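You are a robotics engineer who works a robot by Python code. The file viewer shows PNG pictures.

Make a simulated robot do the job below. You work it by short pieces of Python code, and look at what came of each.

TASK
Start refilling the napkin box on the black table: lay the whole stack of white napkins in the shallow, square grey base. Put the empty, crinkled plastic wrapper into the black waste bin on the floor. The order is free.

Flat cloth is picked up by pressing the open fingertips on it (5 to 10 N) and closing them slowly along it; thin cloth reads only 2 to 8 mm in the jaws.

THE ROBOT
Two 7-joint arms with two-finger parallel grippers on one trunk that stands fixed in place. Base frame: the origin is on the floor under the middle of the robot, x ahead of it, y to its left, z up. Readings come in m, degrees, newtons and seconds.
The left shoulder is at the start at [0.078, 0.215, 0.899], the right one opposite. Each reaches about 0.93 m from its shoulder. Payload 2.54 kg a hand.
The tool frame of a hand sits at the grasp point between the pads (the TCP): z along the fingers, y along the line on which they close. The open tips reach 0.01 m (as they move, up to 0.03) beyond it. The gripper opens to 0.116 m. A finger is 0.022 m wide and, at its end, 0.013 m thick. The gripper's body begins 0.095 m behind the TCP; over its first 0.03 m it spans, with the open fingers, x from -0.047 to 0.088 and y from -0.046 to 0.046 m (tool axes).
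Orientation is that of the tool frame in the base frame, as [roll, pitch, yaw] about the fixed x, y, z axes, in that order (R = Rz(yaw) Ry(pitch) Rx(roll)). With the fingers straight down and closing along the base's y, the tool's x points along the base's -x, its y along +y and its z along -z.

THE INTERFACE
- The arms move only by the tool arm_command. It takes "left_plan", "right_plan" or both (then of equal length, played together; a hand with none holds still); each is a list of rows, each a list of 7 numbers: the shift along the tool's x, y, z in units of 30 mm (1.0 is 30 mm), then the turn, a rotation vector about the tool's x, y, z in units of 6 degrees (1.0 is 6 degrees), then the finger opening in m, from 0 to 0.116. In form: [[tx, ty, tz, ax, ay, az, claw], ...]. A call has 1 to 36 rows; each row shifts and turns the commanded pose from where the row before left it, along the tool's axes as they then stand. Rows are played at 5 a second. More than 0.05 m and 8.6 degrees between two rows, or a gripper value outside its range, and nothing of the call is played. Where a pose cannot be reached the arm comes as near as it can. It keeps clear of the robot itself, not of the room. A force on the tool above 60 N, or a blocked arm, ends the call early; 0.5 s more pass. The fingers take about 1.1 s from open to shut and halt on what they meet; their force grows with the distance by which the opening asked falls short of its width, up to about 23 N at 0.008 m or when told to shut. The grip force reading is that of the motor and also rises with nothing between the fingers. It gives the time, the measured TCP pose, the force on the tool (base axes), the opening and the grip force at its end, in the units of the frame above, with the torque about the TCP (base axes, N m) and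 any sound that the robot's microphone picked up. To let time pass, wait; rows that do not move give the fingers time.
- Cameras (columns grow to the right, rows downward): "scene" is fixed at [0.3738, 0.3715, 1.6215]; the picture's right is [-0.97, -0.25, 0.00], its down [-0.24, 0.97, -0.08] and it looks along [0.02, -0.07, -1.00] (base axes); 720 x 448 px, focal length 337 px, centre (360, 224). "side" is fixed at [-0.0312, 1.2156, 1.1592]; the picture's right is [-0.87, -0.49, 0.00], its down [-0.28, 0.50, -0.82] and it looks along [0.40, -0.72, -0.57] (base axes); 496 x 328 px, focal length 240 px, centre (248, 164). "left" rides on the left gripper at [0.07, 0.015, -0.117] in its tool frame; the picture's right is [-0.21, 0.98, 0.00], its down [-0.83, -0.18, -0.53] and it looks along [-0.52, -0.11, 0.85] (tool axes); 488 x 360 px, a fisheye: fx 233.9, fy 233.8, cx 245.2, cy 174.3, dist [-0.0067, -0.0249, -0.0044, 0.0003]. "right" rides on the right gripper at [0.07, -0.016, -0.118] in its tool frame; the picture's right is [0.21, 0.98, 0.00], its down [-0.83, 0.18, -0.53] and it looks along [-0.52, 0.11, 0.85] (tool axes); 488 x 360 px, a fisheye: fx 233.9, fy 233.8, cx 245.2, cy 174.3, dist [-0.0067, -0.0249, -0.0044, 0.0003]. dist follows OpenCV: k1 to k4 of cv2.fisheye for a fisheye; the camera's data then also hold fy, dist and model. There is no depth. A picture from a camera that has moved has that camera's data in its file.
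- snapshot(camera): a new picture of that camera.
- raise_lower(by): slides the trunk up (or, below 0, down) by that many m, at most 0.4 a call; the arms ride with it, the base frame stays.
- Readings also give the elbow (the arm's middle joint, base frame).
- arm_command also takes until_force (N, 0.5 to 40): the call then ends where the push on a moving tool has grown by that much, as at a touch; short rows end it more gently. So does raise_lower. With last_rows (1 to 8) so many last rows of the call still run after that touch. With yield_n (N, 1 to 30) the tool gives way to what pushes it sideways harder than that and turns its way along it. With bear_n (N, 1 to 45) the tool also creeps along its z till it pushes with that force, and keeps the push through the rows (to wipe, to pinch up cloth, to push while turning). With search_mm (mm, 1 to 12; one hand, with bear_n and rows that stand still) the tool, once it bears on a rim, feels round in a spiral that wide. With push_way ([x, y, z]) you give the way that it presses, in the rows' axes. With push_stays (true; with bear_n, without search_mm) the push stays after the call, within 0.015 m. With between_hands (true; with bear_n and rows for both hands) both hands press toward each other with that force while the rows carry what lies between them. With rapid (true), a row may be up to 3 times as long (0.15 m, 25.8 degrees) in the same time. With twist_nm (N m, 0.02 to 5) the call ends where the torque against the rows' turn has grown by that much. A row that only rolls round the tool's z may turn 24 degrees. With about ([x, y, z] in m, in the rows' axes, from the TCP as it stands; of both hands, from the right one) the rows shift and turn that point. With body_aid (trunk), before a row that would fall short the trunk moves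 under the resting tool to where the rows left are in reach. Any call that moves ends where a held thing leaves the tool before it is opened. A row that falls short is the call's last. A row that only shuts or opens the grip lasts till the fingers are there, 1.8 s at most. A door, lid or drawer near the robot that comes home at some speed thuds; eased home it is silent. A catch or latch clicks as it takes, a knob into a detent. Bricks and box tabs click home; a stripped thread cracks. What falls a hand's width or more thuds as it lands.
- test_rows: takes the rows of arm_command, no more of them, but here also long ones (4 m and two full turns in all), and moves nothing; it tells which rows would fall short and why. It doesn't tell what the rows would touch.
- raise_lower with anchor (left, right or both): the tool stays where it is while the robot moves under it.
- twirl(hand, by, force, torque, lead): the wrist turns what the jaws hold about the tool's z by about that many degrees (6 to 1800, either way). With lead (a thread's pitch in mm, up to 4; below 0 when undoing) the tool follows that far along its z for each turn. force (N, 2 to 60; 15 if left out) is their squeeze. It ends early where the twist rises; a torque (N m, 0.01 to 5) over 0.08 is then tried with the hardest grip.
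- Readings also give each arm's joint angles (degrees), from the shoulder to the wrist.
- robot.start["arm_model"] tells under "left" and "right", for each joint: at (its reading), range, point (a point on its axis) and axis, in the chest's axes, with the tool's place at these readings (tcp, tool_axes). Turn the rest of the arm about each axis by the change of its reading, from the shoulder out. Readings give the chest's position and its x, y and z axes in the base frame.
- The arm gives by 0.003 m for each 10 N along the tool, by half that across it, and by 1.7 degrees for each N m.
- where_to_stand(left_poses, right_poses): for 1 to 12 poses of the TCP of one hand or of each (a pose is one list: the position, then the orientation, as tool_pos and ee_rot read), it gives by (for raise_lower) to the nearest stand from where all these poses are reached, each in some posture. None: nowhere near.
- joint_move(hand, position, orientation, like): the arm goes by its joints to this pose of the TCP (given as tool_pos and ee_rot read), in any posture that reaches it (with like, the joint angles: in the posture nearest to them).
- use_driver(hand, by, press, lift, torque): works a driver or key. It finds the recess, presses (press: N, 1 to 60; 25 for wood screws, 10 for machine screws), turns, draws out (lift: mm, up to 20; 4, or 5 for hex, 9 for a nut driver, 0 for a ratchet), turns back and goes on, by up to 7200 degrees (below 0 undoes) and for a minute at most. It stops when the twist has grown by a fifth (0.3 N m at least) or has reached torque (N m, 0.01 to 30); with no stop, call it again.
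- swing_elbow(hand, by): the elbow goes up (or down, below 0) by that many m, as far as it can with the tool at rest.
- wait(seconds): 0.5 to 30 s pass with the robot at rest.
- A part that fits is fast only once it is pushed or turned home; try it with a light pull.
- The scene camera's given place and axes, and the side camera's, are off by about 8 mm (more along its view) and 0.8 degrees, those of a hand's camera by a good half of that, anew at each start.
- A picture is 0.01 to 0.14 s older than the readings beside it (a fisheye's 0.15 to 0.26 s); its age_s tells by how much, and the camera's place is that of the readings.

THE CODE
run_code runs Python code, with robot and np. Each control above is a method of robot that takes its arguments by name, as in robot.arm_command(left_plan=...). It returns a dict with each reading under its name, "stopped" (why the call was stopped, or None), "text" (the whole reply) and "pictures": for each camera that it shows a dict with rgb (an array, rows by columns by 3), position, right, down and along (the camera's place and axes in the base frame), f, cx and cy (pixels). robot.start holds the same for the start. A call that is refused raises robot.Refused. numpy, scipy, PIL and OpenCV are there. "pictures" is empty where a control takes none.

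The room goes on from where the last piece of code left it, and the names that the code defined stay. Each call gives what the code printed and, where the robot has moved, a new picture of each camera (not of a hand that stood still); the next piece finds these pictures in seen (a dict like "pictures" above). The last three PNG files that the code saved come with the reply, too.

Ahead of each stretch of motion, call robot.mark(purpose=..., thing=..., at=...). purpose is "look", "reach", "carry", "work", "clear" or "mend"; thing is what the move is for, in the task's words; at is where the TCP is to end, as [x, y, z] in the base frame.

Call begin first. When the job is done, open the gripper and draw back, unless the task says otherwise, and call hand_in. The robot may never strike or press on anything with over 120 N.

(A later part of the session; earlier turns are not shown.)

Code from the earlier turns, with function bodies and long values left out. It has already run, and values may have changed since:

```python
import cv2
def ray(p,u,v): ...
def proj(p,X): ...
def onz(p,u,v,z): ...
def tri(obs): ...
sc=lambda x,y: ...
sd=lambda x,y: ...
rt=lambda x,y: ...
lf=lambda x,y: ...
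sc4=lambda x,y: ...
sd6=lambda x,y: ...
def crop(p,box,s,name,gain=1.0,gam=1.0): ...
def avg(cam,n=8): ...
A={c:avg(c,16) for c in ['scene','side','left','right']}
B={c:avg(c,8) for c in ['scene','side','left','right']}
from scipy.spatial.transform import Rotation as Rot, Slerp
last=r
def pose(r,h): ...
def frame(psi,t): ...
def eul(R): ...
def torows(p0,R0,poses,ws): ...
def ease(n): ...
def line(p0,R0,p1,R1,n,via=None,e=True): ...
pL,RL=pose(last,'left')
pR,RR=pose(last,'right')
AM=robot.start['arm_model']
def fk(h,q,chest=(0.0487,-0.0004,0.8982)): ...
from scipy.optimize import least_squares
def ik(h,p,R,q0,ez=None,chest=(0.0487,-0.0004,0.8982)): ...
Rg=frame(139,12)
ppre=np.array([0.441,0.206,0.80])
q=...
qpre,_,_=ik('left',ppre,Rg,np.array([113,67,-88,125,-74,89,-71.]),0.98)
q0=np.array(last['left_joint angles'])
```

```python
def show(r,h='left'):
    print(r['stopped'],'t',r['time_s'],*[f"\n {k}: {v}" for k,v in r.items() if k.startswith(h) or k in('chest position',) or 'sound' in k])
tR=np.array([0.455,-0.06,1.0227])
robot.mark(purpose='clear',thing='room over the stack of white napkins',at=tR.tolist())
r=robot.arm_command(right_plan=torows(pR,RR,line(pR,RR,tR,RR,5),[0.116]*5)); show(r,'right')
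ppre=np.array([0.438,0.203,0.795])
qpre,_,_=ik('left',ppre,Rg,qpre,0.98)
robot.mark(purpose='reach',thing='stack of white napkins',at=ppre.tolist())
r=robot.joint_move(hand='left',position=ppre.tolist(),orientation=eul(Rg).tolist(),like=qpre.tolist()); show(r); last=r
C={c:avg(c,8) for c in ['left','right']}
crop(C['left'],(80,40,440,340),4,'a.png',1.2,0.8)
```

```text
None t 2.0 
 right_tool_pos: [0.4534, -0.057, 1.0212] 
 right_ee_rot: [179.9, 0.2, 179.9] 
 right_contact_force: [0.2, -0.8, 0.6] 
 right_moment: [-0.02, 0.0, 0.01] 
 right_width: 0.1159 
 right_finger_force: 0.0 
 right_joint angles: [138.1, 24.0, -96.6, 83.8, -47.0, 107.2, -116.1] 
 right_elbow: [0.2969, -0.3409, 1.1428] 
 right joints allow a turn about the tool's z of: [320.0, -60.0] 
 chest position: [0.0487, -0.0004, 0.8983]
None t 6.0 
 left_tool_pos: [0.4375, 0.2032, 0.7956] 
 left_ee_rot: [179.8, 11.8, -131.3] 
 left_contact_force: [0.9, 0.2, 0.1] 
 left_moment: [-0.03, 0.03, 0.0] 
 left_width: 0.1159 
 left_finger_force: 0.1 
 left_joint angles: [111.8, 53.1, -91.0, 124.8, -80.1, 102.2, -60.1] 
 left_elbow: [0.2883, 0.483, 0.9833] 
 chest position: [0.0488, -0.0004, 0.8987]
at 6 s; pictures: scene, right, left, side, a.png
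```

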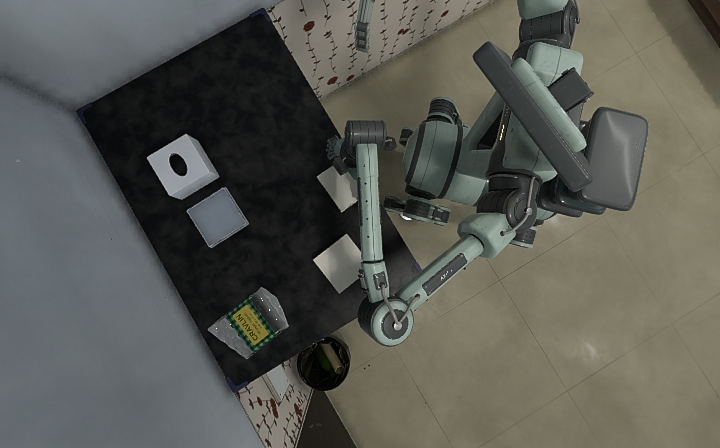

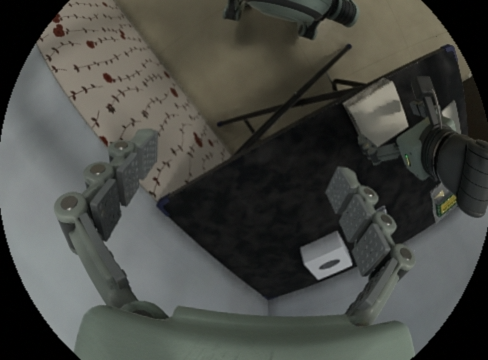

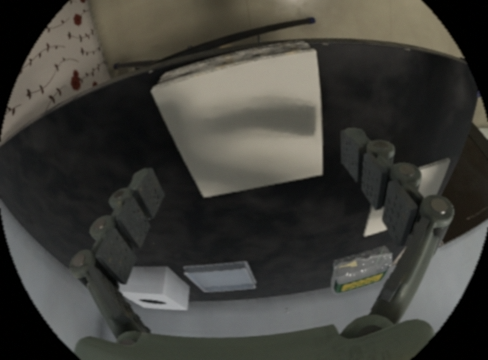

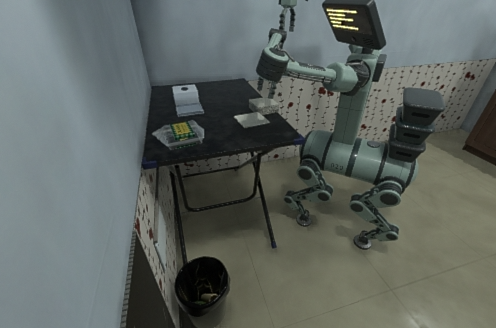

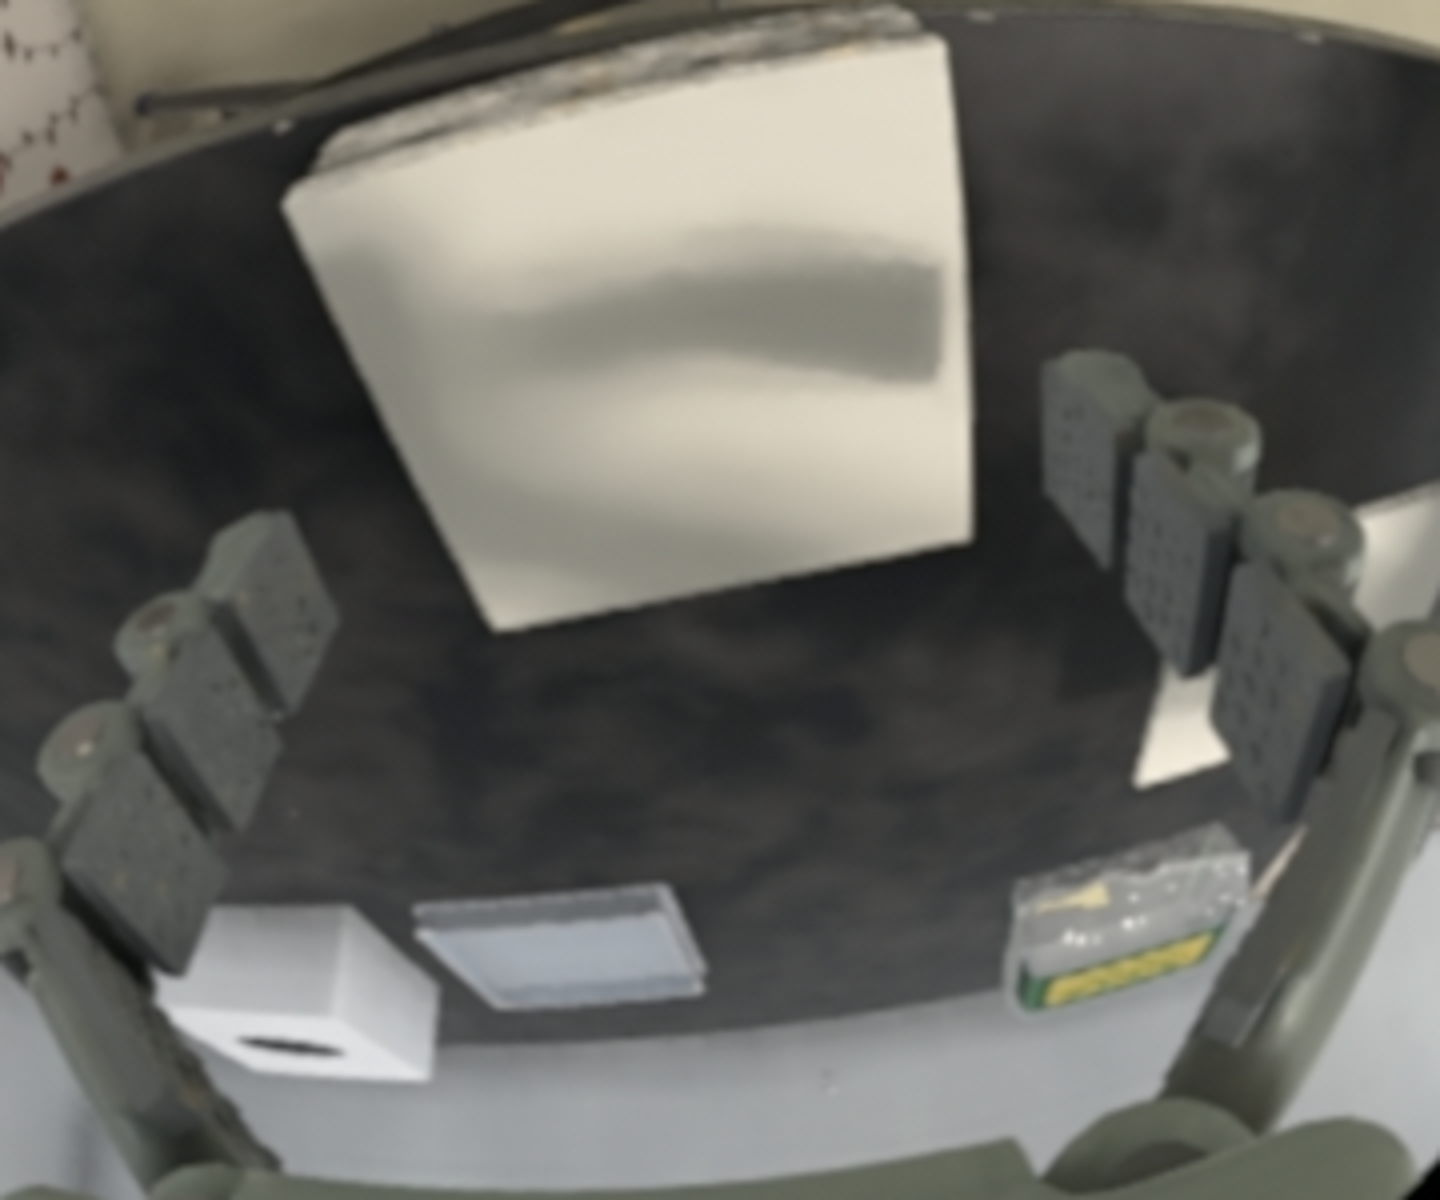

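```python
from scipy.ndimage import map_coordinates
np.set_printoptions(precision=4,suppress=True,linewidth=160)
def edgefit(p,a,b,w=3.0,s0=0.12,s1=0.88,n=25):
    g=p['rgb'].astype(float).mean(2); o,da=ray(p,*a);_,db=ray(p,*b);D=[]
    for s in np.linspace(s0,s1,n):
        c=proj(p,o+da*(1-s)+db*s);c2=proj(p,o+da*(1-s-.01)+db*(s+.01));t=(c2-c)/np.linalg.norm(c2-c);nn=np.array([-t[1],t[0]])
        k=np.arange(-w,w+.01,0.1);pts=c+k[:,None]*nn
        v=map_coordinates(g,[pts[:,1]-.5,pts[:,0]-.5],order=3,mode='nearest');d=np.abs(np.gradient(v));i=d.argmax()
        m=(d>0.4*d[i])&(abs(k-k[i])<1.8);kk=(k[m]*d[m]).sum()/d[m].sum()
        D.append(ray(p,*(c+kk*nn))[1])
    D=np.array(D);nv=np.linalg.svd(D)[2][-1];e=D@nv;m=abs(e)<2*e.std()+1e-9
    return np.linalg.svd(D[m])[2][-1],D[m]
def quad(p,cs,w=2.5,rng={}):
    cs=[np.array(c,float) for c in cs]
    for it in range(2):
        N=[edgefit(p,cs[i],cs[(i+1)%4],w,*rng.get(i,(0.12,0.88)))[0] for i in range(4)];out=[]
        for i in range(4):
            d=np.cross(N[i-1],N[i]);d*=np.sign(d@ray(p,*cs[i])[1]);out.append(proj(p,p['position']+d))
        cs=out
    return cs
l2=lambda x,y:(C['left'],80+x/4,40+y/4)
def Q(f,pts,**k):
    o=[f(*x) for x in pts];cs=quad(o[0][0],[x[1:] for x in o],**k);print(np.round(np.array(cs)-[x[1:] for x in o],1).tolist());return [(o[0][0],*c) for c in cs]
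flat=[Q(sc,[(375,745),(585,1016),(316,1235),(102,958)]),Q(sd,[(455,320),(605,450),(297,520),(162,378)]),Q(rt,[(705,497),(908,350),(988,605),(806,752)]),Q(lf,[(475,548),(594,351),(778,462),(658,640)],rng={2:(0.55,0.9)})]
stk=[Q(sc,[(408,105),(603,378),(330,570),(132,293)]),[sd(*x) for x in [(600,143),(708,235),(447,265),(347,172)]],Q(rt,[(80,400),(400,215),(560,520),(280,703)],w=1.5),Q(lf,[(98,692),(185,525),(380,618),(282,775)],w=1.5),Q(l2,[(282,200),(947,38),(973,540),(497,632)],w=2)]
for o in stk[-1]: print(onz(*o,0.751))
crop(C['left'],(120,150,180,230),14,'a.png',2,0.8)
crop(C['left'],(330,115,390,195),14,'b.png',2,0.8)
crop(C['left'],(110,240,270,320),9,'c.png',1.2,0.8)
```

```text
[[-0.2, 0.3], [-0.1, 0.1], [-0.3, -0.4], [0.1, 0.1]]
[[0.1, 0.1], [0.6, -0.0], [-0.2, -0.1], [-0.3, -0.4]]
[[1.0, 0.5], [-0.2, -0.3], [-0.5, 0.3], [-0.0, -0.0]]
[[-0.1, 1.0], [-0.5, -0.1], [0.2, -0.0], [0.2, -0.4]]
[[-0.2, -0.1], [0.6, 0.6], [0.2, 0.8], [-0.2, 0.1]]
[[-0.1, -0.4], [-0.3, -0.3], [-0.4, 0.3], [-0.7, -0.3]]
[[-0.5, 0.7], [-1.5, -1.0], [-0.4, 1.0], [0.1, -0.3]]
[[-1.3, -1.6], [-0.2, -0.4], [-0.5, -0.2], [-0.9, -0.1]]
[0.4444 0.1287 0.751 ]
[0.3597 0.2015 0.751 ]
[0.4331 0.2885 0.751 ]
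[0.5192 0.2155 0.751 ]
at 6 s; pictures: a.png, b.png, c.png
```

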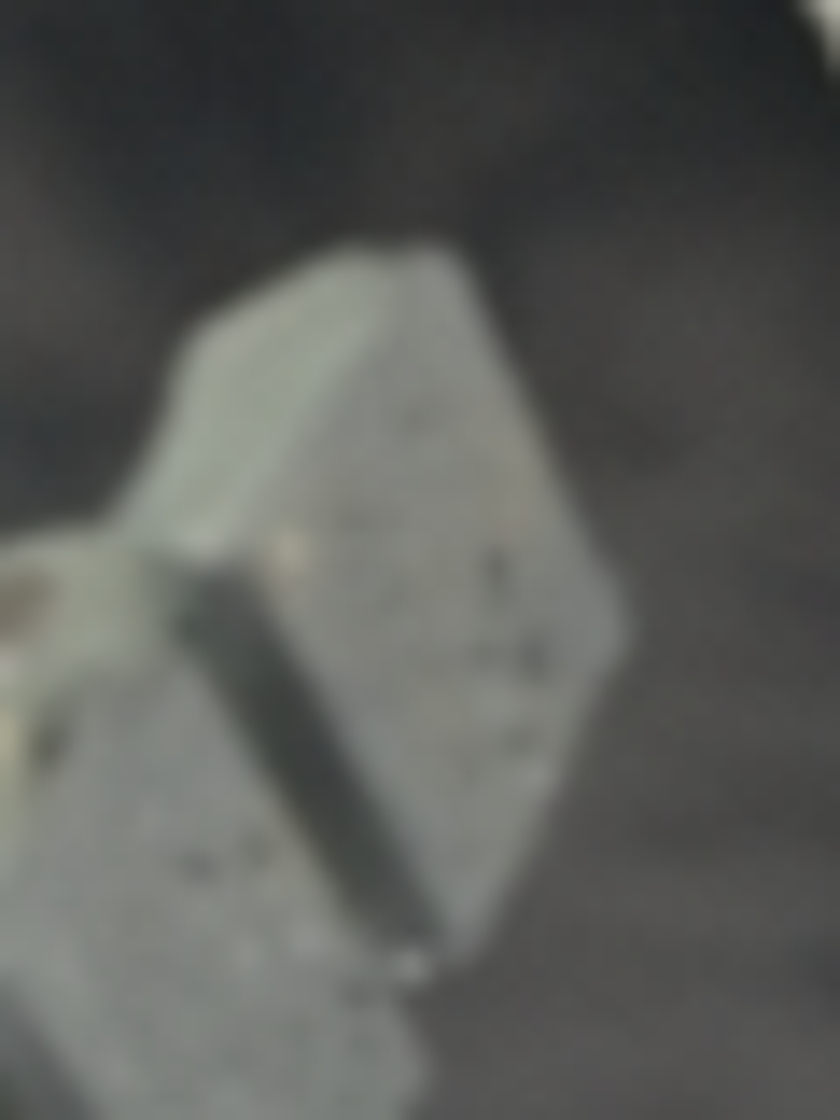

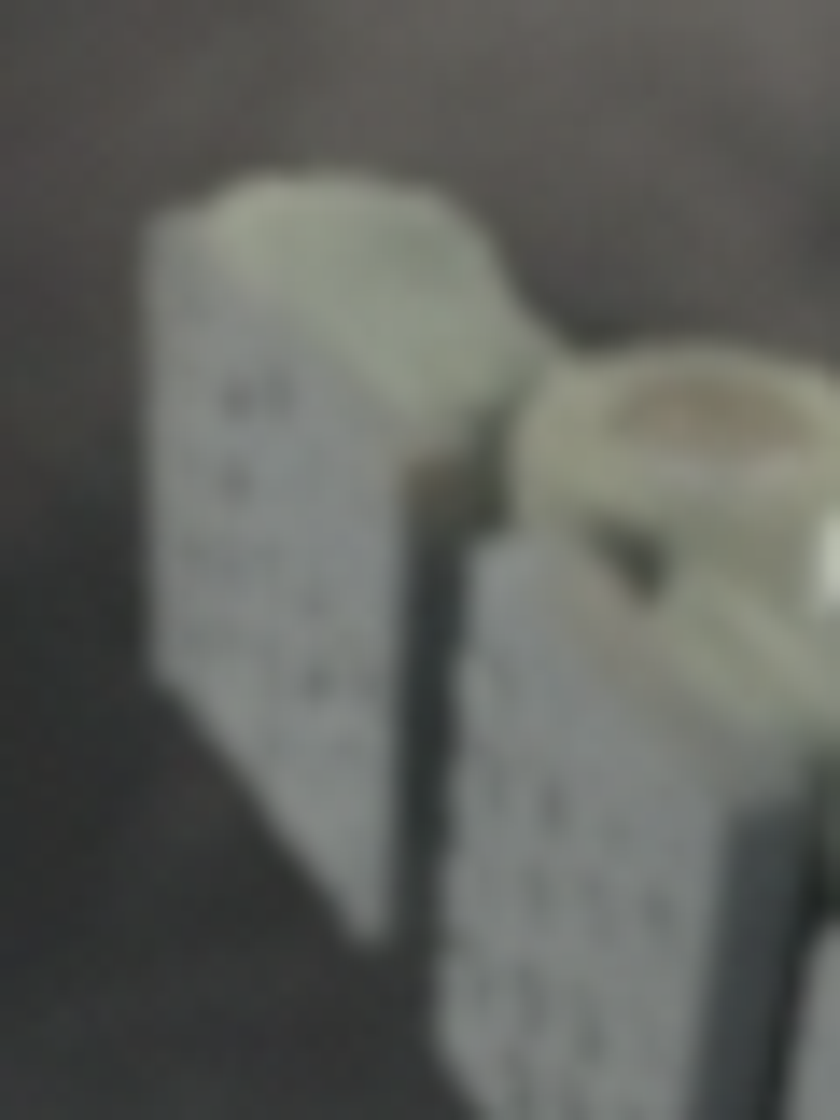

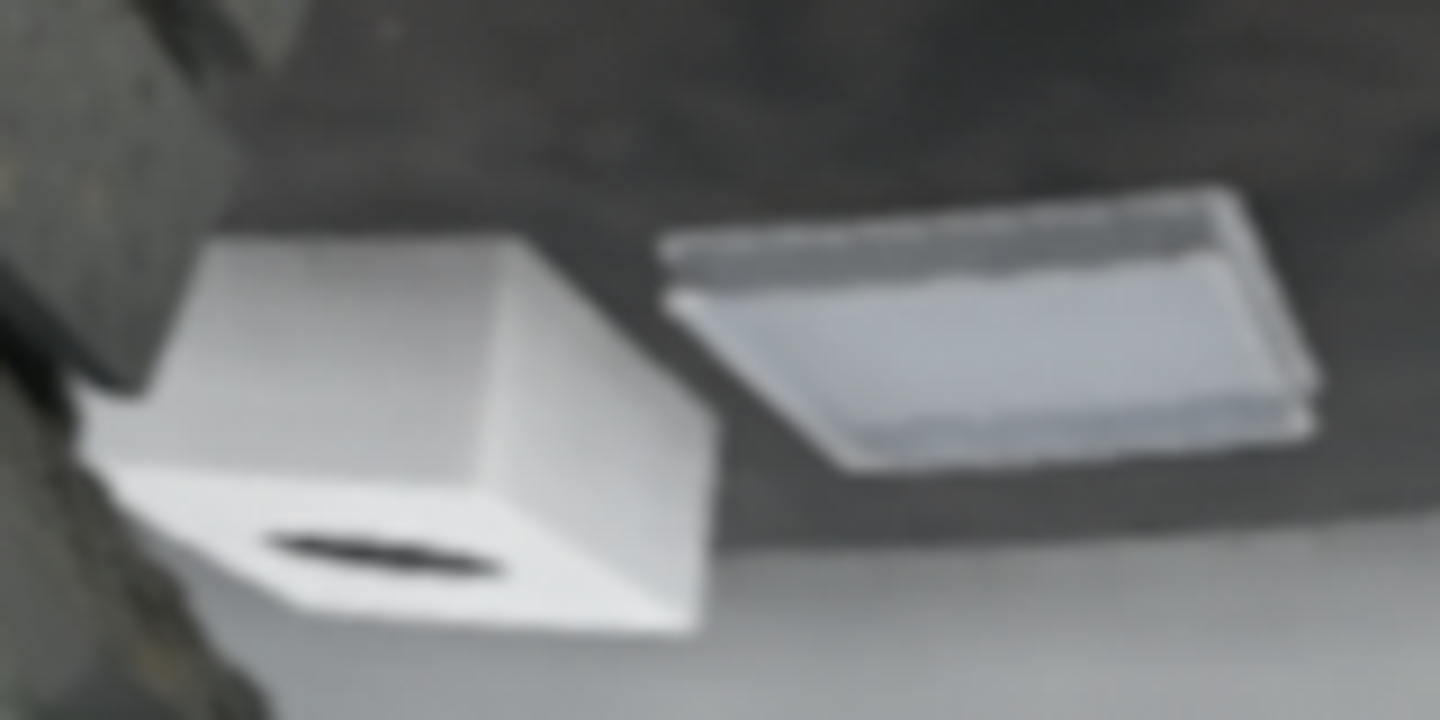

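```python
fa=lambda x,y:(120+x/14,150+y/14); fb=lambda x,y:(330+x/14,115+y/14); f3=lambda x,y:(x/3,100+y/3)
l9=lambda x,y:(C['left'],110+x/9,240+y/9)
for D_ in (A,B,C):
    for k in D_: D_[k]['name']=k
pT,RT=pose(last,'left')
tc=dict(C['left']);tc['position']=RT.T@(tc['position']-pT)
for k in('right','down','along'):tc[k]=RT.T@tc[k]
print({k:v for k,v in tc.items() if k!='rgb'})
pairs=[(fa(455,240),fb(143,215),[.011,.058,.01]),(fa(640,630),fb(152,675),[-.011,.058,.01]),(fa(465,975),fb(378,965),[-.011,.058,-.01]),(fa(255,560),fb(410,465),[.011,.058,-.01]),
(f3(358,290),f3(1140,140),[.013,.068,-.015]),(f3(302,376),f3(1220,215),[.013,.068,-.035]),(f3(237,485),f3(1316,320),[.013,.068,-.055]),(f3(378,551),f3(1200,438),[-.011,.058,-.055]),(f3(408,470),f3(1146,358),[-.011,.058,-.035])]
PT={}
for i in range(4):
    PT['flat%d'%i]=[v[i] for v in flat]; PT['stk%d'%i]=[v[i] for v in stk]
PT['flat3'].append(l2(1134,788))
PT['tc0']=[sc4(1182,665),sd6(1050,475),rt(885,18),lf(503,45)]
PT['tc1']=[sc4(418,1130),sd6(78,618),lf(1100,655)]
PT['cov0']=[sc4(228,94),sd6(392,146),lf(365,1115)]
PT['cov1']=[sc4(318,248),sd6(407,183),lf(455,1045),l9(490,490)]
PT['cov2']=[sc4(160,340),sd6(262,197),lf(575,1082),l9(698,636)]
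PT['cov3']=[sc4(66,191),sd6(251,159),lf(484,1148),l9(305,610)]
PT['rim0']=[sc4(376,309),lf(478,969),l9(664,295)]
PT['rim1']=[sc4(466,452),lf(581,876),l9(1225,255)]
PT['rim2']=[sc4(319,546),lf(695,928),l9(1316,435)]
PT['rim3']=[sc4(226,404),lf(592,1014),l9(848,473)]
names=['scene','side','left','right']
def corr(p,cal):
    c=cal[p['name']];M=np.column_stack([p['right'],p['down'],p['along']]);M2=M@Rot.from_rotvec(np.radians(c[3:])).as_matrix()
    q=dict(p);q['position']=p['position']+M@c[:3]/1000;q['right'],q['down'],q['along']=M2.T;return q
def BA():
    keys=list(PT);X0=np.array([tri(PT[k])[0] for k in keys]);F0=np.array([p[2] for p in pairs])
    def un(x): return {n:x[6*i:6*i+6] for i,n in enumerate(names)},x[24:24+3*len(keys)].reshape(-1,3)/1000,x[24+3*len(keys):].reshape(-1,3)/1000
    def f(x):
        cal,X,F=un(x);e=[];cache={}
        for k,Xk in zip(keys,X):
            for p,u,v in PT[k]:
                if id(p) not in cache: cache[id(p)]=corr(p,cal)
                e+=list((proj(cache[id(p)],Xk)-[u,v])/(0.4 if k[:3] in('fla','stk') else 0.8))
        t=corr(tc,cal)
        for (a,b,_),Fk in zip(pairs,F):
            e+=list((proj(t,Fk*[1,-1,1])-a)/0.6)+list((proj(t,Fk)-b)/0.6)
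        e+=list((F[:4,1]-0.058)/0.0004)+[(F[0,0]+F[1,0])/0.0005,(F[2,0]+F[3,0])/0.0005,(F[0,2]-F[1,2])/0.0005,(F[0,2]-0.01)/0.003]
        for n in names:
            s=1 if n in('scene','side') else 0.6
            e+=list(cal[n][:3]/(5*s))+list(cal[n][3:]/(0.55*s))
        for pre in('stk','rim'):
            z=np.array([X[keys.index(pre+str(i)),2] for i in range(4)]);e+=list((z-z.mean())/0.0007)
        return np.array(e)
    s=least_squares(f,np.r_[np.zeros(24),X0.ravel()*1000,F0.ravel()*1000],loss='soft_l1')
    cal,X,F=un(s.x);print('rms',np.sqrt((s.fun**2).mean()));return cal,dict(zip(keys,X)),F
def rep(X,pre):
    c=np.array([X[pre+str(i)] for i in range(4)]);d=np.roll(c,-1,0)-c
    print(pre,c.mean(0),np.linalg.norm(d,axis=1),np.degrees(np.arctan2(d[:,1],d[:,0]))%90)
cal,X,F=BA();print(cal);print(F)
for k in X:print(k,X[k])
for pre in('stk','flat','rim','cov'):rep(X,pre)
print([RT.T@(X['stk%d'%i]-pT) for i in range(4)])
```

```text
{'position': array([ 0.0716,  0.0138, -0.1156]), 'right': array([-0.2114,  0.9774, -0.0008]), 'down': array([-0.8248, -0.1788, -0.5363]), 'along': array([-0.5243, -0.1128,  0.844 ]), 'f': 233.9, 'cx': 245.2, 'cy': 174.3, 'fy': 233.8, 'dist': array([-0.0067, -0.0249, -0.0044,  0.0003]), 'model': 'fisheye', 'age_s': 0.236, 'name': 'left'}
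rms 0.7177930999121985
{'scene': array([-0.6781,  0.1842, -0.5363, -0.2775,  0.8046, -0.0784]), 'side': array([-0.2799, -9.7381,  6.1131, -0.2944,  0.0928,  0.535 ]), 'left': array([0.5507, 2.4586, 4.4755, 0.1999, 0.0809, 0.192 ]), 'right': array([-0.0475,  0.3953,  1.3215, -0.3805, -0.0694, -0.141 ])}
[[ 0.011   0.0578  0.0064]
 [-0.0113  0.0578  0.0064]
 [-0.0103  0.0583 -0.0186]
 [ 0.0108  0.0585 -0.0175]
 [ 0.0128  0.0681 -0.0233]
 [ 0.0118  0.0703 -0.0451]
 [ 0.0126  0.0703 -0.0695]
 [-0.0127  0.0626 -0.0627]
 [-0.0094  0.0593 -0.0479]]
flat0 [0.4051 0.3402 0.7572]
stk0 [0.446  0.1322 0.7514]
flat1 [0.3171 0.4073 0.7566]
stk1 [0.3626 0.205  0.7504]
flat2 [0.3851 0.4954 0.7574]
stk2 [0.4343 0.2882 0.7528]
flat3 [0.4717 0.4273 0.7592]
stk3 [0.5184 0.2169 0.7523]
tc0 [0.1746 0.3998 0.7162]
tc1 [0.5875 0.808  0.7187]
cov0 [0.8644 0.1931 0.7705]
cov1 [0.7793 0.2762 0.7728]
cov2 [0.8585 0.3591 0.7754]
cov3 [0.9447 0.2803 0.7737]
rim0 [0.7509 0.3004 0.7306]
rim1 [0.6673 0.3793 0.7308]
rim2 [0.7448 0.4626 0.731 ]
rim3 [0.8304 0.3853 0.7309]
stk [0.4403 0.2106 0.7517] [0.1107 0.1099 0.1102 0.1114] [48.8956 49.2445 49.703  49.4862]
flat [0.3947 0.4176 0.7576] [0.1107 0.1113 0.1102 0.1097] [52.6849 52.3097 51.8486 52.5529]
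rim [0.7483 0.3819 0.7308] [0.1149 0.1138 0.1154 0.1163] [46.6566 47.1118 47.9022 46.8723]
cov [0.8618 0.2772 0.7731] [0.119  0.1146 0.1168 0.1186] [45.6685 46.2992 47.5653 47.3587]
[array([ 0.0557, -0.0534,  0.0333]), array([0.0563, 0.0573, 0.0346]), array([-0.0517,  0.0583,  0.0548]), array([-0.0535, -0.0519,  0.0553])]
at 6 s; pictures: none, as the robot has not moved
```

```python
r=robot.wait(seconds=0.5);show(r);last=r
C2=avg('left',8);C2['name']='left'
pT,RT=pose(last,'left')
def toolcam(p,pT,RT):
    tc=dict(p);tc['position']=RT.T@(tc['position']-pT)
    for k in('right','down','along'):tc[k]=RT.T@tc[k]
    return tc
print({k:v for k,v in toolcam(C2,pT,RT).items() if k in('position','right','down','along')})
print({k:v for k,v in toolcam(A['left'],*pose(robot.start,'left')).items() if k in('position','right','down','along')})
print(C2['position'],C['left']['position'])
print(np.array(quad(C2,[o[1:] for o in stk[-1]],w=2))-[o[1:] for o in stk[-1]])
crop(A['scene'],(178,178,258,258),14,'a.png',1.2,1)
crop(A['left'],(270,215,345,275),16,'b.png',1.2,1)
crop(C2,(320,235,405,305),14,'c.png',1.2,0.8)
```

```text
None t 6.5 
 left_tool_pos: [0.4373, 0.2033, 0.7957] 
 left_ee_rot: [179.9, 11.8, -131.3] 
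 left_contact_force: [-0.4, -0.4, -0.2] 
 left_mean force: [-0.26, -0.11, 0.09] 
 left_moment: [0.0, -0.01, 0.03] 
 left_width: 0.1159 
 left_finger_force: 0.1 
 left_joint angles: [111.7, 53.2, -90.9, 124.8, -80.1, 102.2, -60.2] 
 left_elbow: [0.2883, 0.483, 0.9833] 
 chest position: [0.0487, -0.0004, 0.8987]
{'position': array([ 0.0714,  0.0137, -0.1157]), 'right': array([-0.2117,  0.9774, -0.0011]), 'down': array([-0.8254, -0.1794, -0.5353]), 'along': array([-0.5233, -0.1125,  0.8446])}
{'position': array([ 0.0699,  0.0138, -0.1177]), 'right': array([-0.2155,  0.9765,  0.0005]), 'down': array([-0.8265, -0.182 , -0.5326]), 'along': array([-0.52  , -0.1152,  0.8464])}
[0.3654 0.1419 0.8944] [0.3656 0.1416 0.8942]
[[-0.4322 -1.0179]
 [ 0.7018 -1.6031]
 [ 0.3224 -1.1882]
 [-0.0389 -1.0216]]
at 6 s; pictures: scene, side, a.png, b.png, c.png
```

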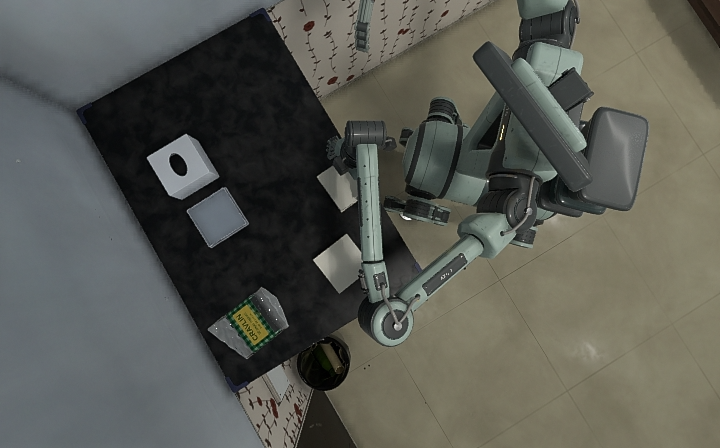

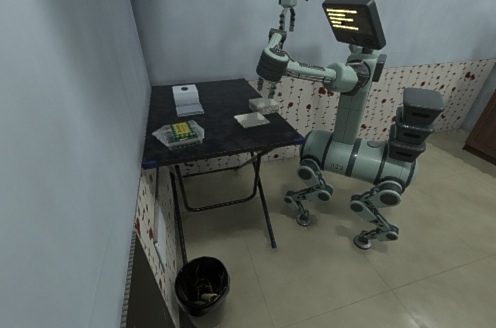

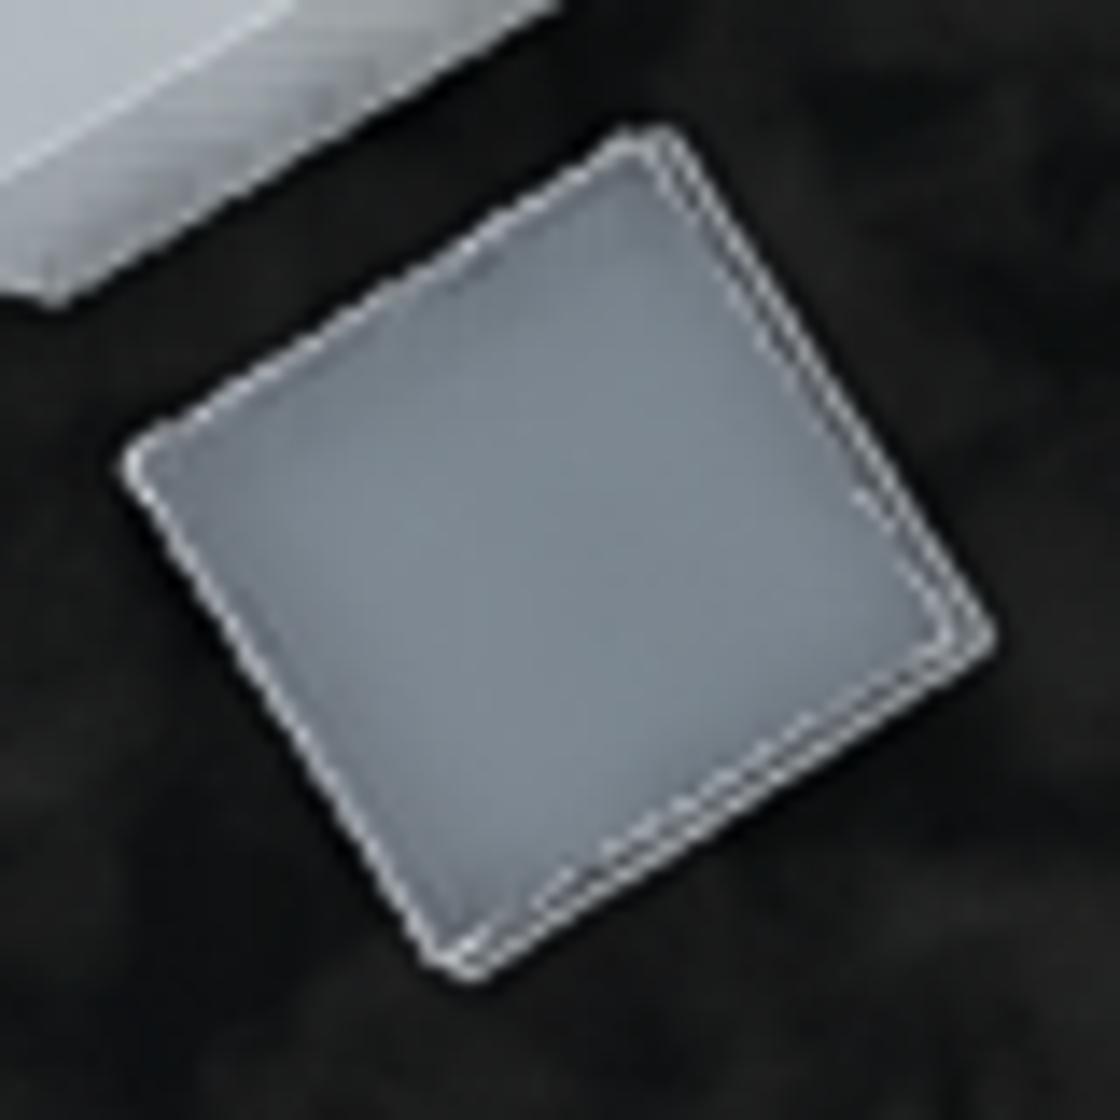

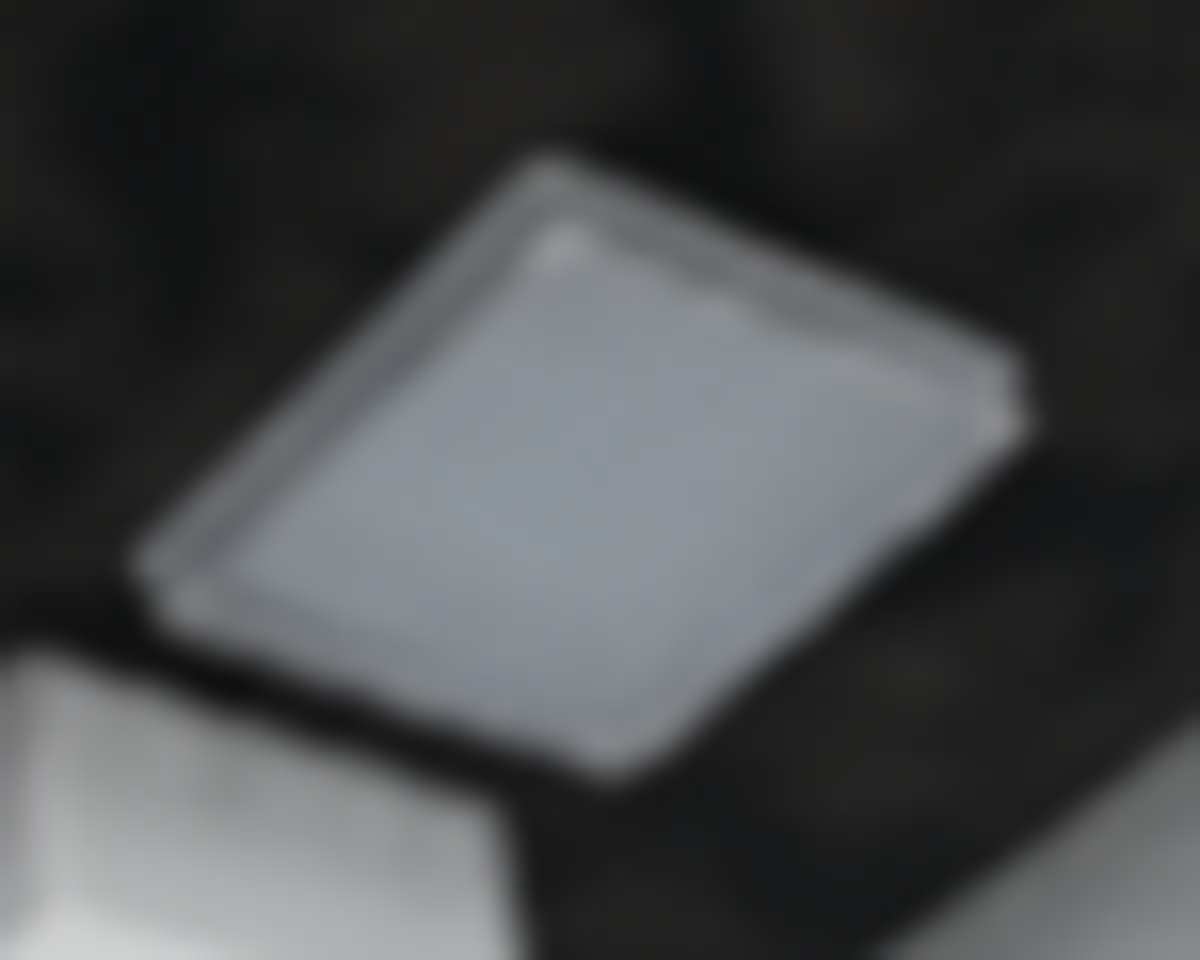

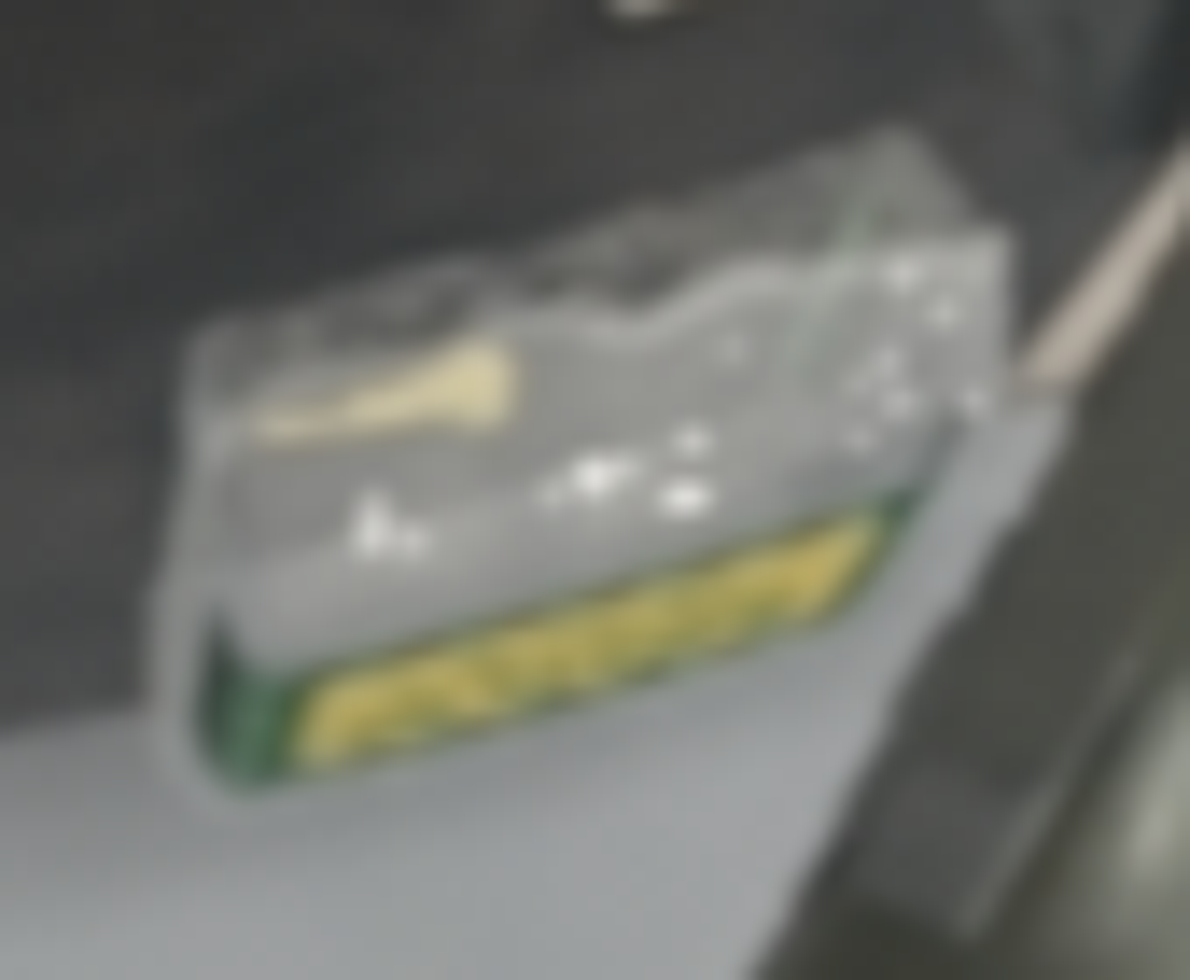

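```python
Cold=C['left']
def track(p0,p1,u,v,h=9):
    g0=p0['rgb'].mean(2).astype(np.uint8);g1=p1['rgb'].mean(2).astype(np.uint8)
    q,_,_=cv2.calcOpticalFlowPyrLK(g0,g1,np.float32([[u-.5,v-.5]]),None,winSize=(2*h+1,2*h+1),maxLevel=1);return q[0]+.5
newstk=quad(C2,[o[1:] for o in stk[-1]],w=2)
for k in PT:
    for i,o in enumerate(PT[k]):
        if o[0] is Cold:
            uv=newstk[int(k[-1])] if k[:3]=='stk' else track(Cold,C2,o[1],o[2]); PT[k][i]=(C2,*uv)
PT['speck']=[rt(605,110),(A['left'],170+403/6,80+72/6),(C2,*track(Cold,C2,80+1308/4,40+37/4,4))]
tc=toolcam(C2,pT,RT)
cal,X,F=BA();print(cal);print(F[:4])
for pre in('stk','flat','rim','cov'):rep(X,pre)
print(X['speck'])
print(np.array([RT.T@(X['stk%d'%i]-pT) for i in range(4)]))
def zbelow(Xt,o):
    p=corr(o[0],cal);s=least_squares(lambda z:proj(p,[Xt[0],Xt[1],z[0]])-o[1:],[0.71]);return s.x,s.fun
print(zbelow(X['stk2'],(A['left'],170+510/6,80+452/6)),zbelow(X['stk3'],sd(350,275)),zbelow(X['stk1'],(A['left'],170+240/6,80+323/6)))
print(zbelow(X['stk1'],(C2,80+903/4+.6,40+2/4-1.5)),zbelow(X['stk0'],(C2,80+328/4-.4,40+135/4-1)))
print(zbelow(X['cov1'],(C2,110+520/9,240+236/9-1)),zbelow(X['rim1'],(C2,110+1230/9,240+187/9-1)))
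```

```text
rms 0.6634475996417686
{'scene': array([-0.309 ,  0.4915, -0.2669, -0.2425,  0.8428, -0.05  ]), 'side': array([-0.7325, -7.0289,  5.0982, -0.2555,  0.2119,  0.3061]), 'left': array([ 0.9171,  2.3935,  4.965 ,  0.3478, -0.0622,  0.1602]), 'right': array([ 0.4105,  0.0875,  2.4074, -0.2132, -0.1479, -0.1923])}
[[ 0.011   0.0579  0.0071]
 [-0.0112  0.0578  0.0071]
 [-0.0103  0.0583 -0.018 ]
 [ 0.0107  0.0585 -0.017 ]]
stk [0.4394 0.21   0.7507] [0.1115 0.1099 0.1103 0.1112] [48.9891 49.0351 49.6884 49.6537]
flat [0.394  0.4172 0.7556] [0.1108 0.1113 0.1101 0.1099] [52.6149 52.2757 51.8854 52.62  ]
rim [0.7493 0.3813 0.7265] [0.1149 0.1137 0.1155 0.1161] [46.7252 47.087  47.9129 46.7883]
cov [0.8629 0.276  0.7693] [0.1197 0.1152 0.1172 0.1192] [45.6366 45.6382 47.5716 46.8519]
[0.2905 0.2832 0.7121]
[[ 0.0567 -0.0536  0.0343]
 [ 0.0575  0.0579  0.0351]
 [-0.0505  0.0585  0.0558]
 [-0.0523 -0.0518  0.0564]]
(array([0.7092]), array([-0.7558,  0.0562])) (array([0.7085]), array([-0.4111,  0.0002])) (array([0.7088]), array([-2.3858, -0.9319]))
(array([0.7232]), array([-0.5001,  0.751 ])) (array([0.7192]), array([-0.7614, -0.6331]))
(array([0.7106]), array([-0.3102, -0.0407])) (array([0.7121]), array([-1.5063,  0.0807]))
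at 6 s; pictures: none, as the robot has not moved
```

```python
def go(p1,R1,n,w,via=None,e=True,hold=0,**k):
    global last
    p0,R0=pose(last,'left');ps=line(p0,R0,np.array(p1,float),R1,n,via,e)
    ws=w if hasattr(w,'__len__') else [w]*n
    rows=torows(p0,R0,ps,ws)+[[0,0,0,0,0,0,float(ws[-1])]]*hold
    last=robot.arm_command(left_plan=rows,**k);show(last);return last
def lcam(n=6):
    p=avg('left',n);p['name']='left';return corr(p,cal)
Rg=frame(139.3,12)
robot.mark(purpose='reach',thing='stack of white napkins',at=[0.4394,0.210,0.7275])
go([0.4394,0.210,0.765],Rg,4,0.116,hold=2)
def stackpos(p,guess,z):
    cs=quad(p,[proj(p,g) for g in guess],w=3)
    return np.array([onz(p,*c,z) for c in cs]),cs
L=lcam();S0=np.array([X['stk%d'%i] for i in range(4)])
S,cs=stackpos(L,S0,0.7507);pT,RT=pose(last,'left');print(S,(S-pT)@RT,np.array(cs)-[proj(L,g) for g in S0])
crop(L,(90,30,410,270),4,'a.png',1.2,0.8)
```

```text
None t 7.7 
 left_tool_pos: [0.4408, 0.2103, 0.7652] 
 left_ee_rot: [-179.8, 12.4, -130.6] 
 left_contact_force: [-0.6, 0.4, 0.3] 
 left_mean force: [-0.24, -0.24, -0.27] 
 left_moment: [0.01, 0.0, -0.02] 
 left_width: 0.1159 
 left_finger_force: 0.0 
 left_joint angles: [109.8, 54.7, -94.1, 126.8, -84.3, 99.0, -59.6] 
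 left_elbow: [0.2856, 0.4864, 0.9697] 
 left joints allow a turn about the tool's z of: [110.0, -230.0] 
 chest position: [0.0487, -0.0004, 0.8982]
[[0.4461 0.1329 0.7507]
 [0.3612 0.2052 0.7507]
 [0.4343 0.2905 0.7507]
 [0.5188 0.218  0.7507]] [[ 0.0572 -0.0544  0.0025]
 [ 0.0575  0.0572  0.002 ]
 [-0.0522  0.0572  0.0261]
 [-0.0522 -0.0541  0.0265]] [[1.4885 1.9867]
 [1.6273 0.9236]
 [0.8943 1.1594]
 [1.1578 1.0089]]
at 8 s; pictures: scene, left, side, a.png
```

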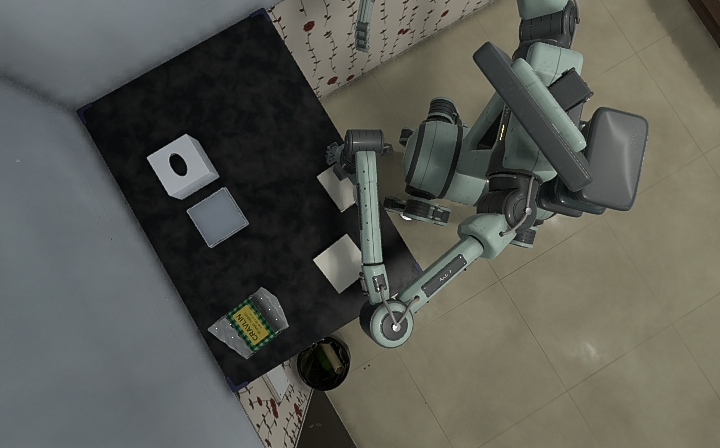

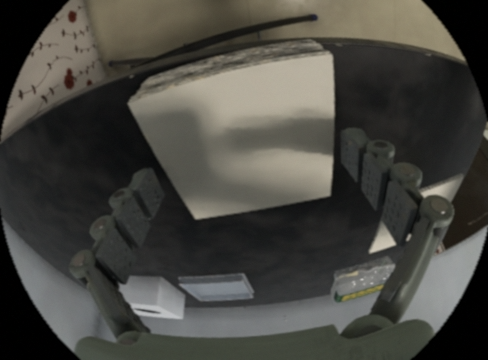

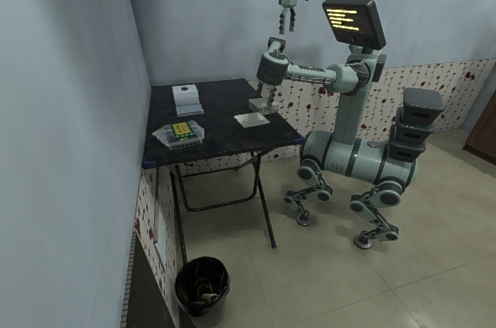

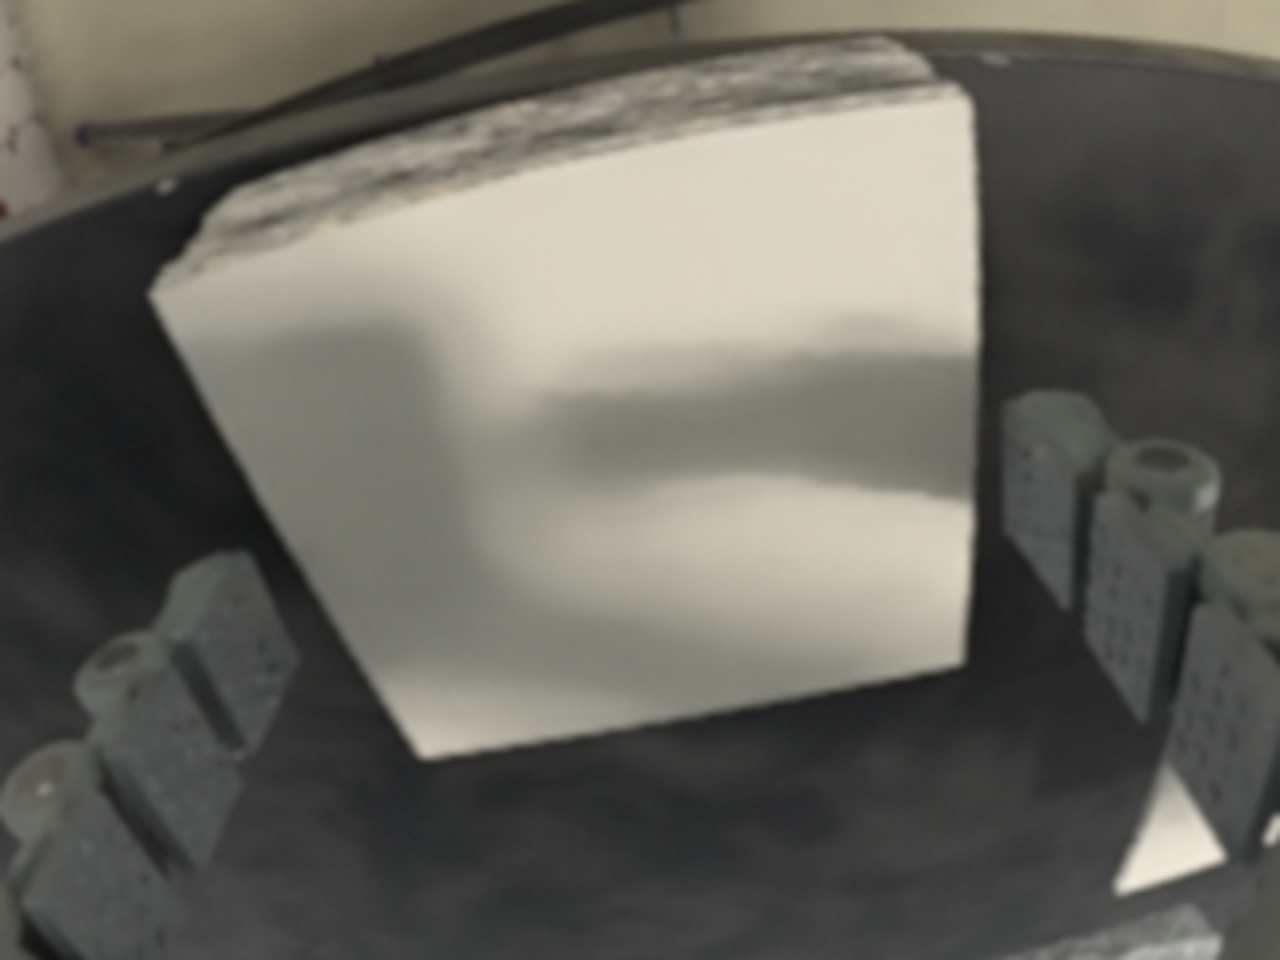

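```python
print(toolcam(L,pT,RT)['position'],corr(tc,cal)['position'])
dy=0.0014+(corr(tc,cal)['position'][1]-toolcam(L,pT,RT)['position'][1]);print(dy)
p1=pT+RT[:,1]*dy
ps=[(np.array([p1[0],p1[1],z]),RT) for z in [0.764,0.761,0.757,0.752,0.747,0.742,0.737,0.732,0.7285]]
last=robot.arm_command(left_plan=torows(pT,RT,ps,[0.116]*len(ps)),until_force=4);show(last)
L=lcam();crop(L,(50,30,410,310),4,'a.png',1.2,0.8)
crop(avg('side'),(220,75,310,140),12,'b.png',1.3,0.8)
```

```text
[ 0.0671  0.0148 -0.1137] [ 0.0667  0.0136 -0.1128]
0.00018093757173581553
None t 10.0 
 left_tool_pos: [0.4402, 0.2096, 0.7274] 
 left_ee_rot: [-179.8, 12.4, -130.6] 
 left_contact_force: [0.2, 0.4, 0.2] 
 left_moment: [0.03, 0.02, -0.02] 
 left_width: 0.1159 
 left_finger_force: 0.1 
 left_joint angles: [105.7, 55.1, -96.3, 128.4, -89.4, 96.0, -58.4] 
 left_elbow: [0.2855, 0.4923, 0.9542] 
 left joints allow a turn about the tool's z of: [110.0, -230.0] 
 chest position: [0.0487, -0.0004, 0.8982]
at 10 s; pictures: scene, left, side, a.png, b.png
```

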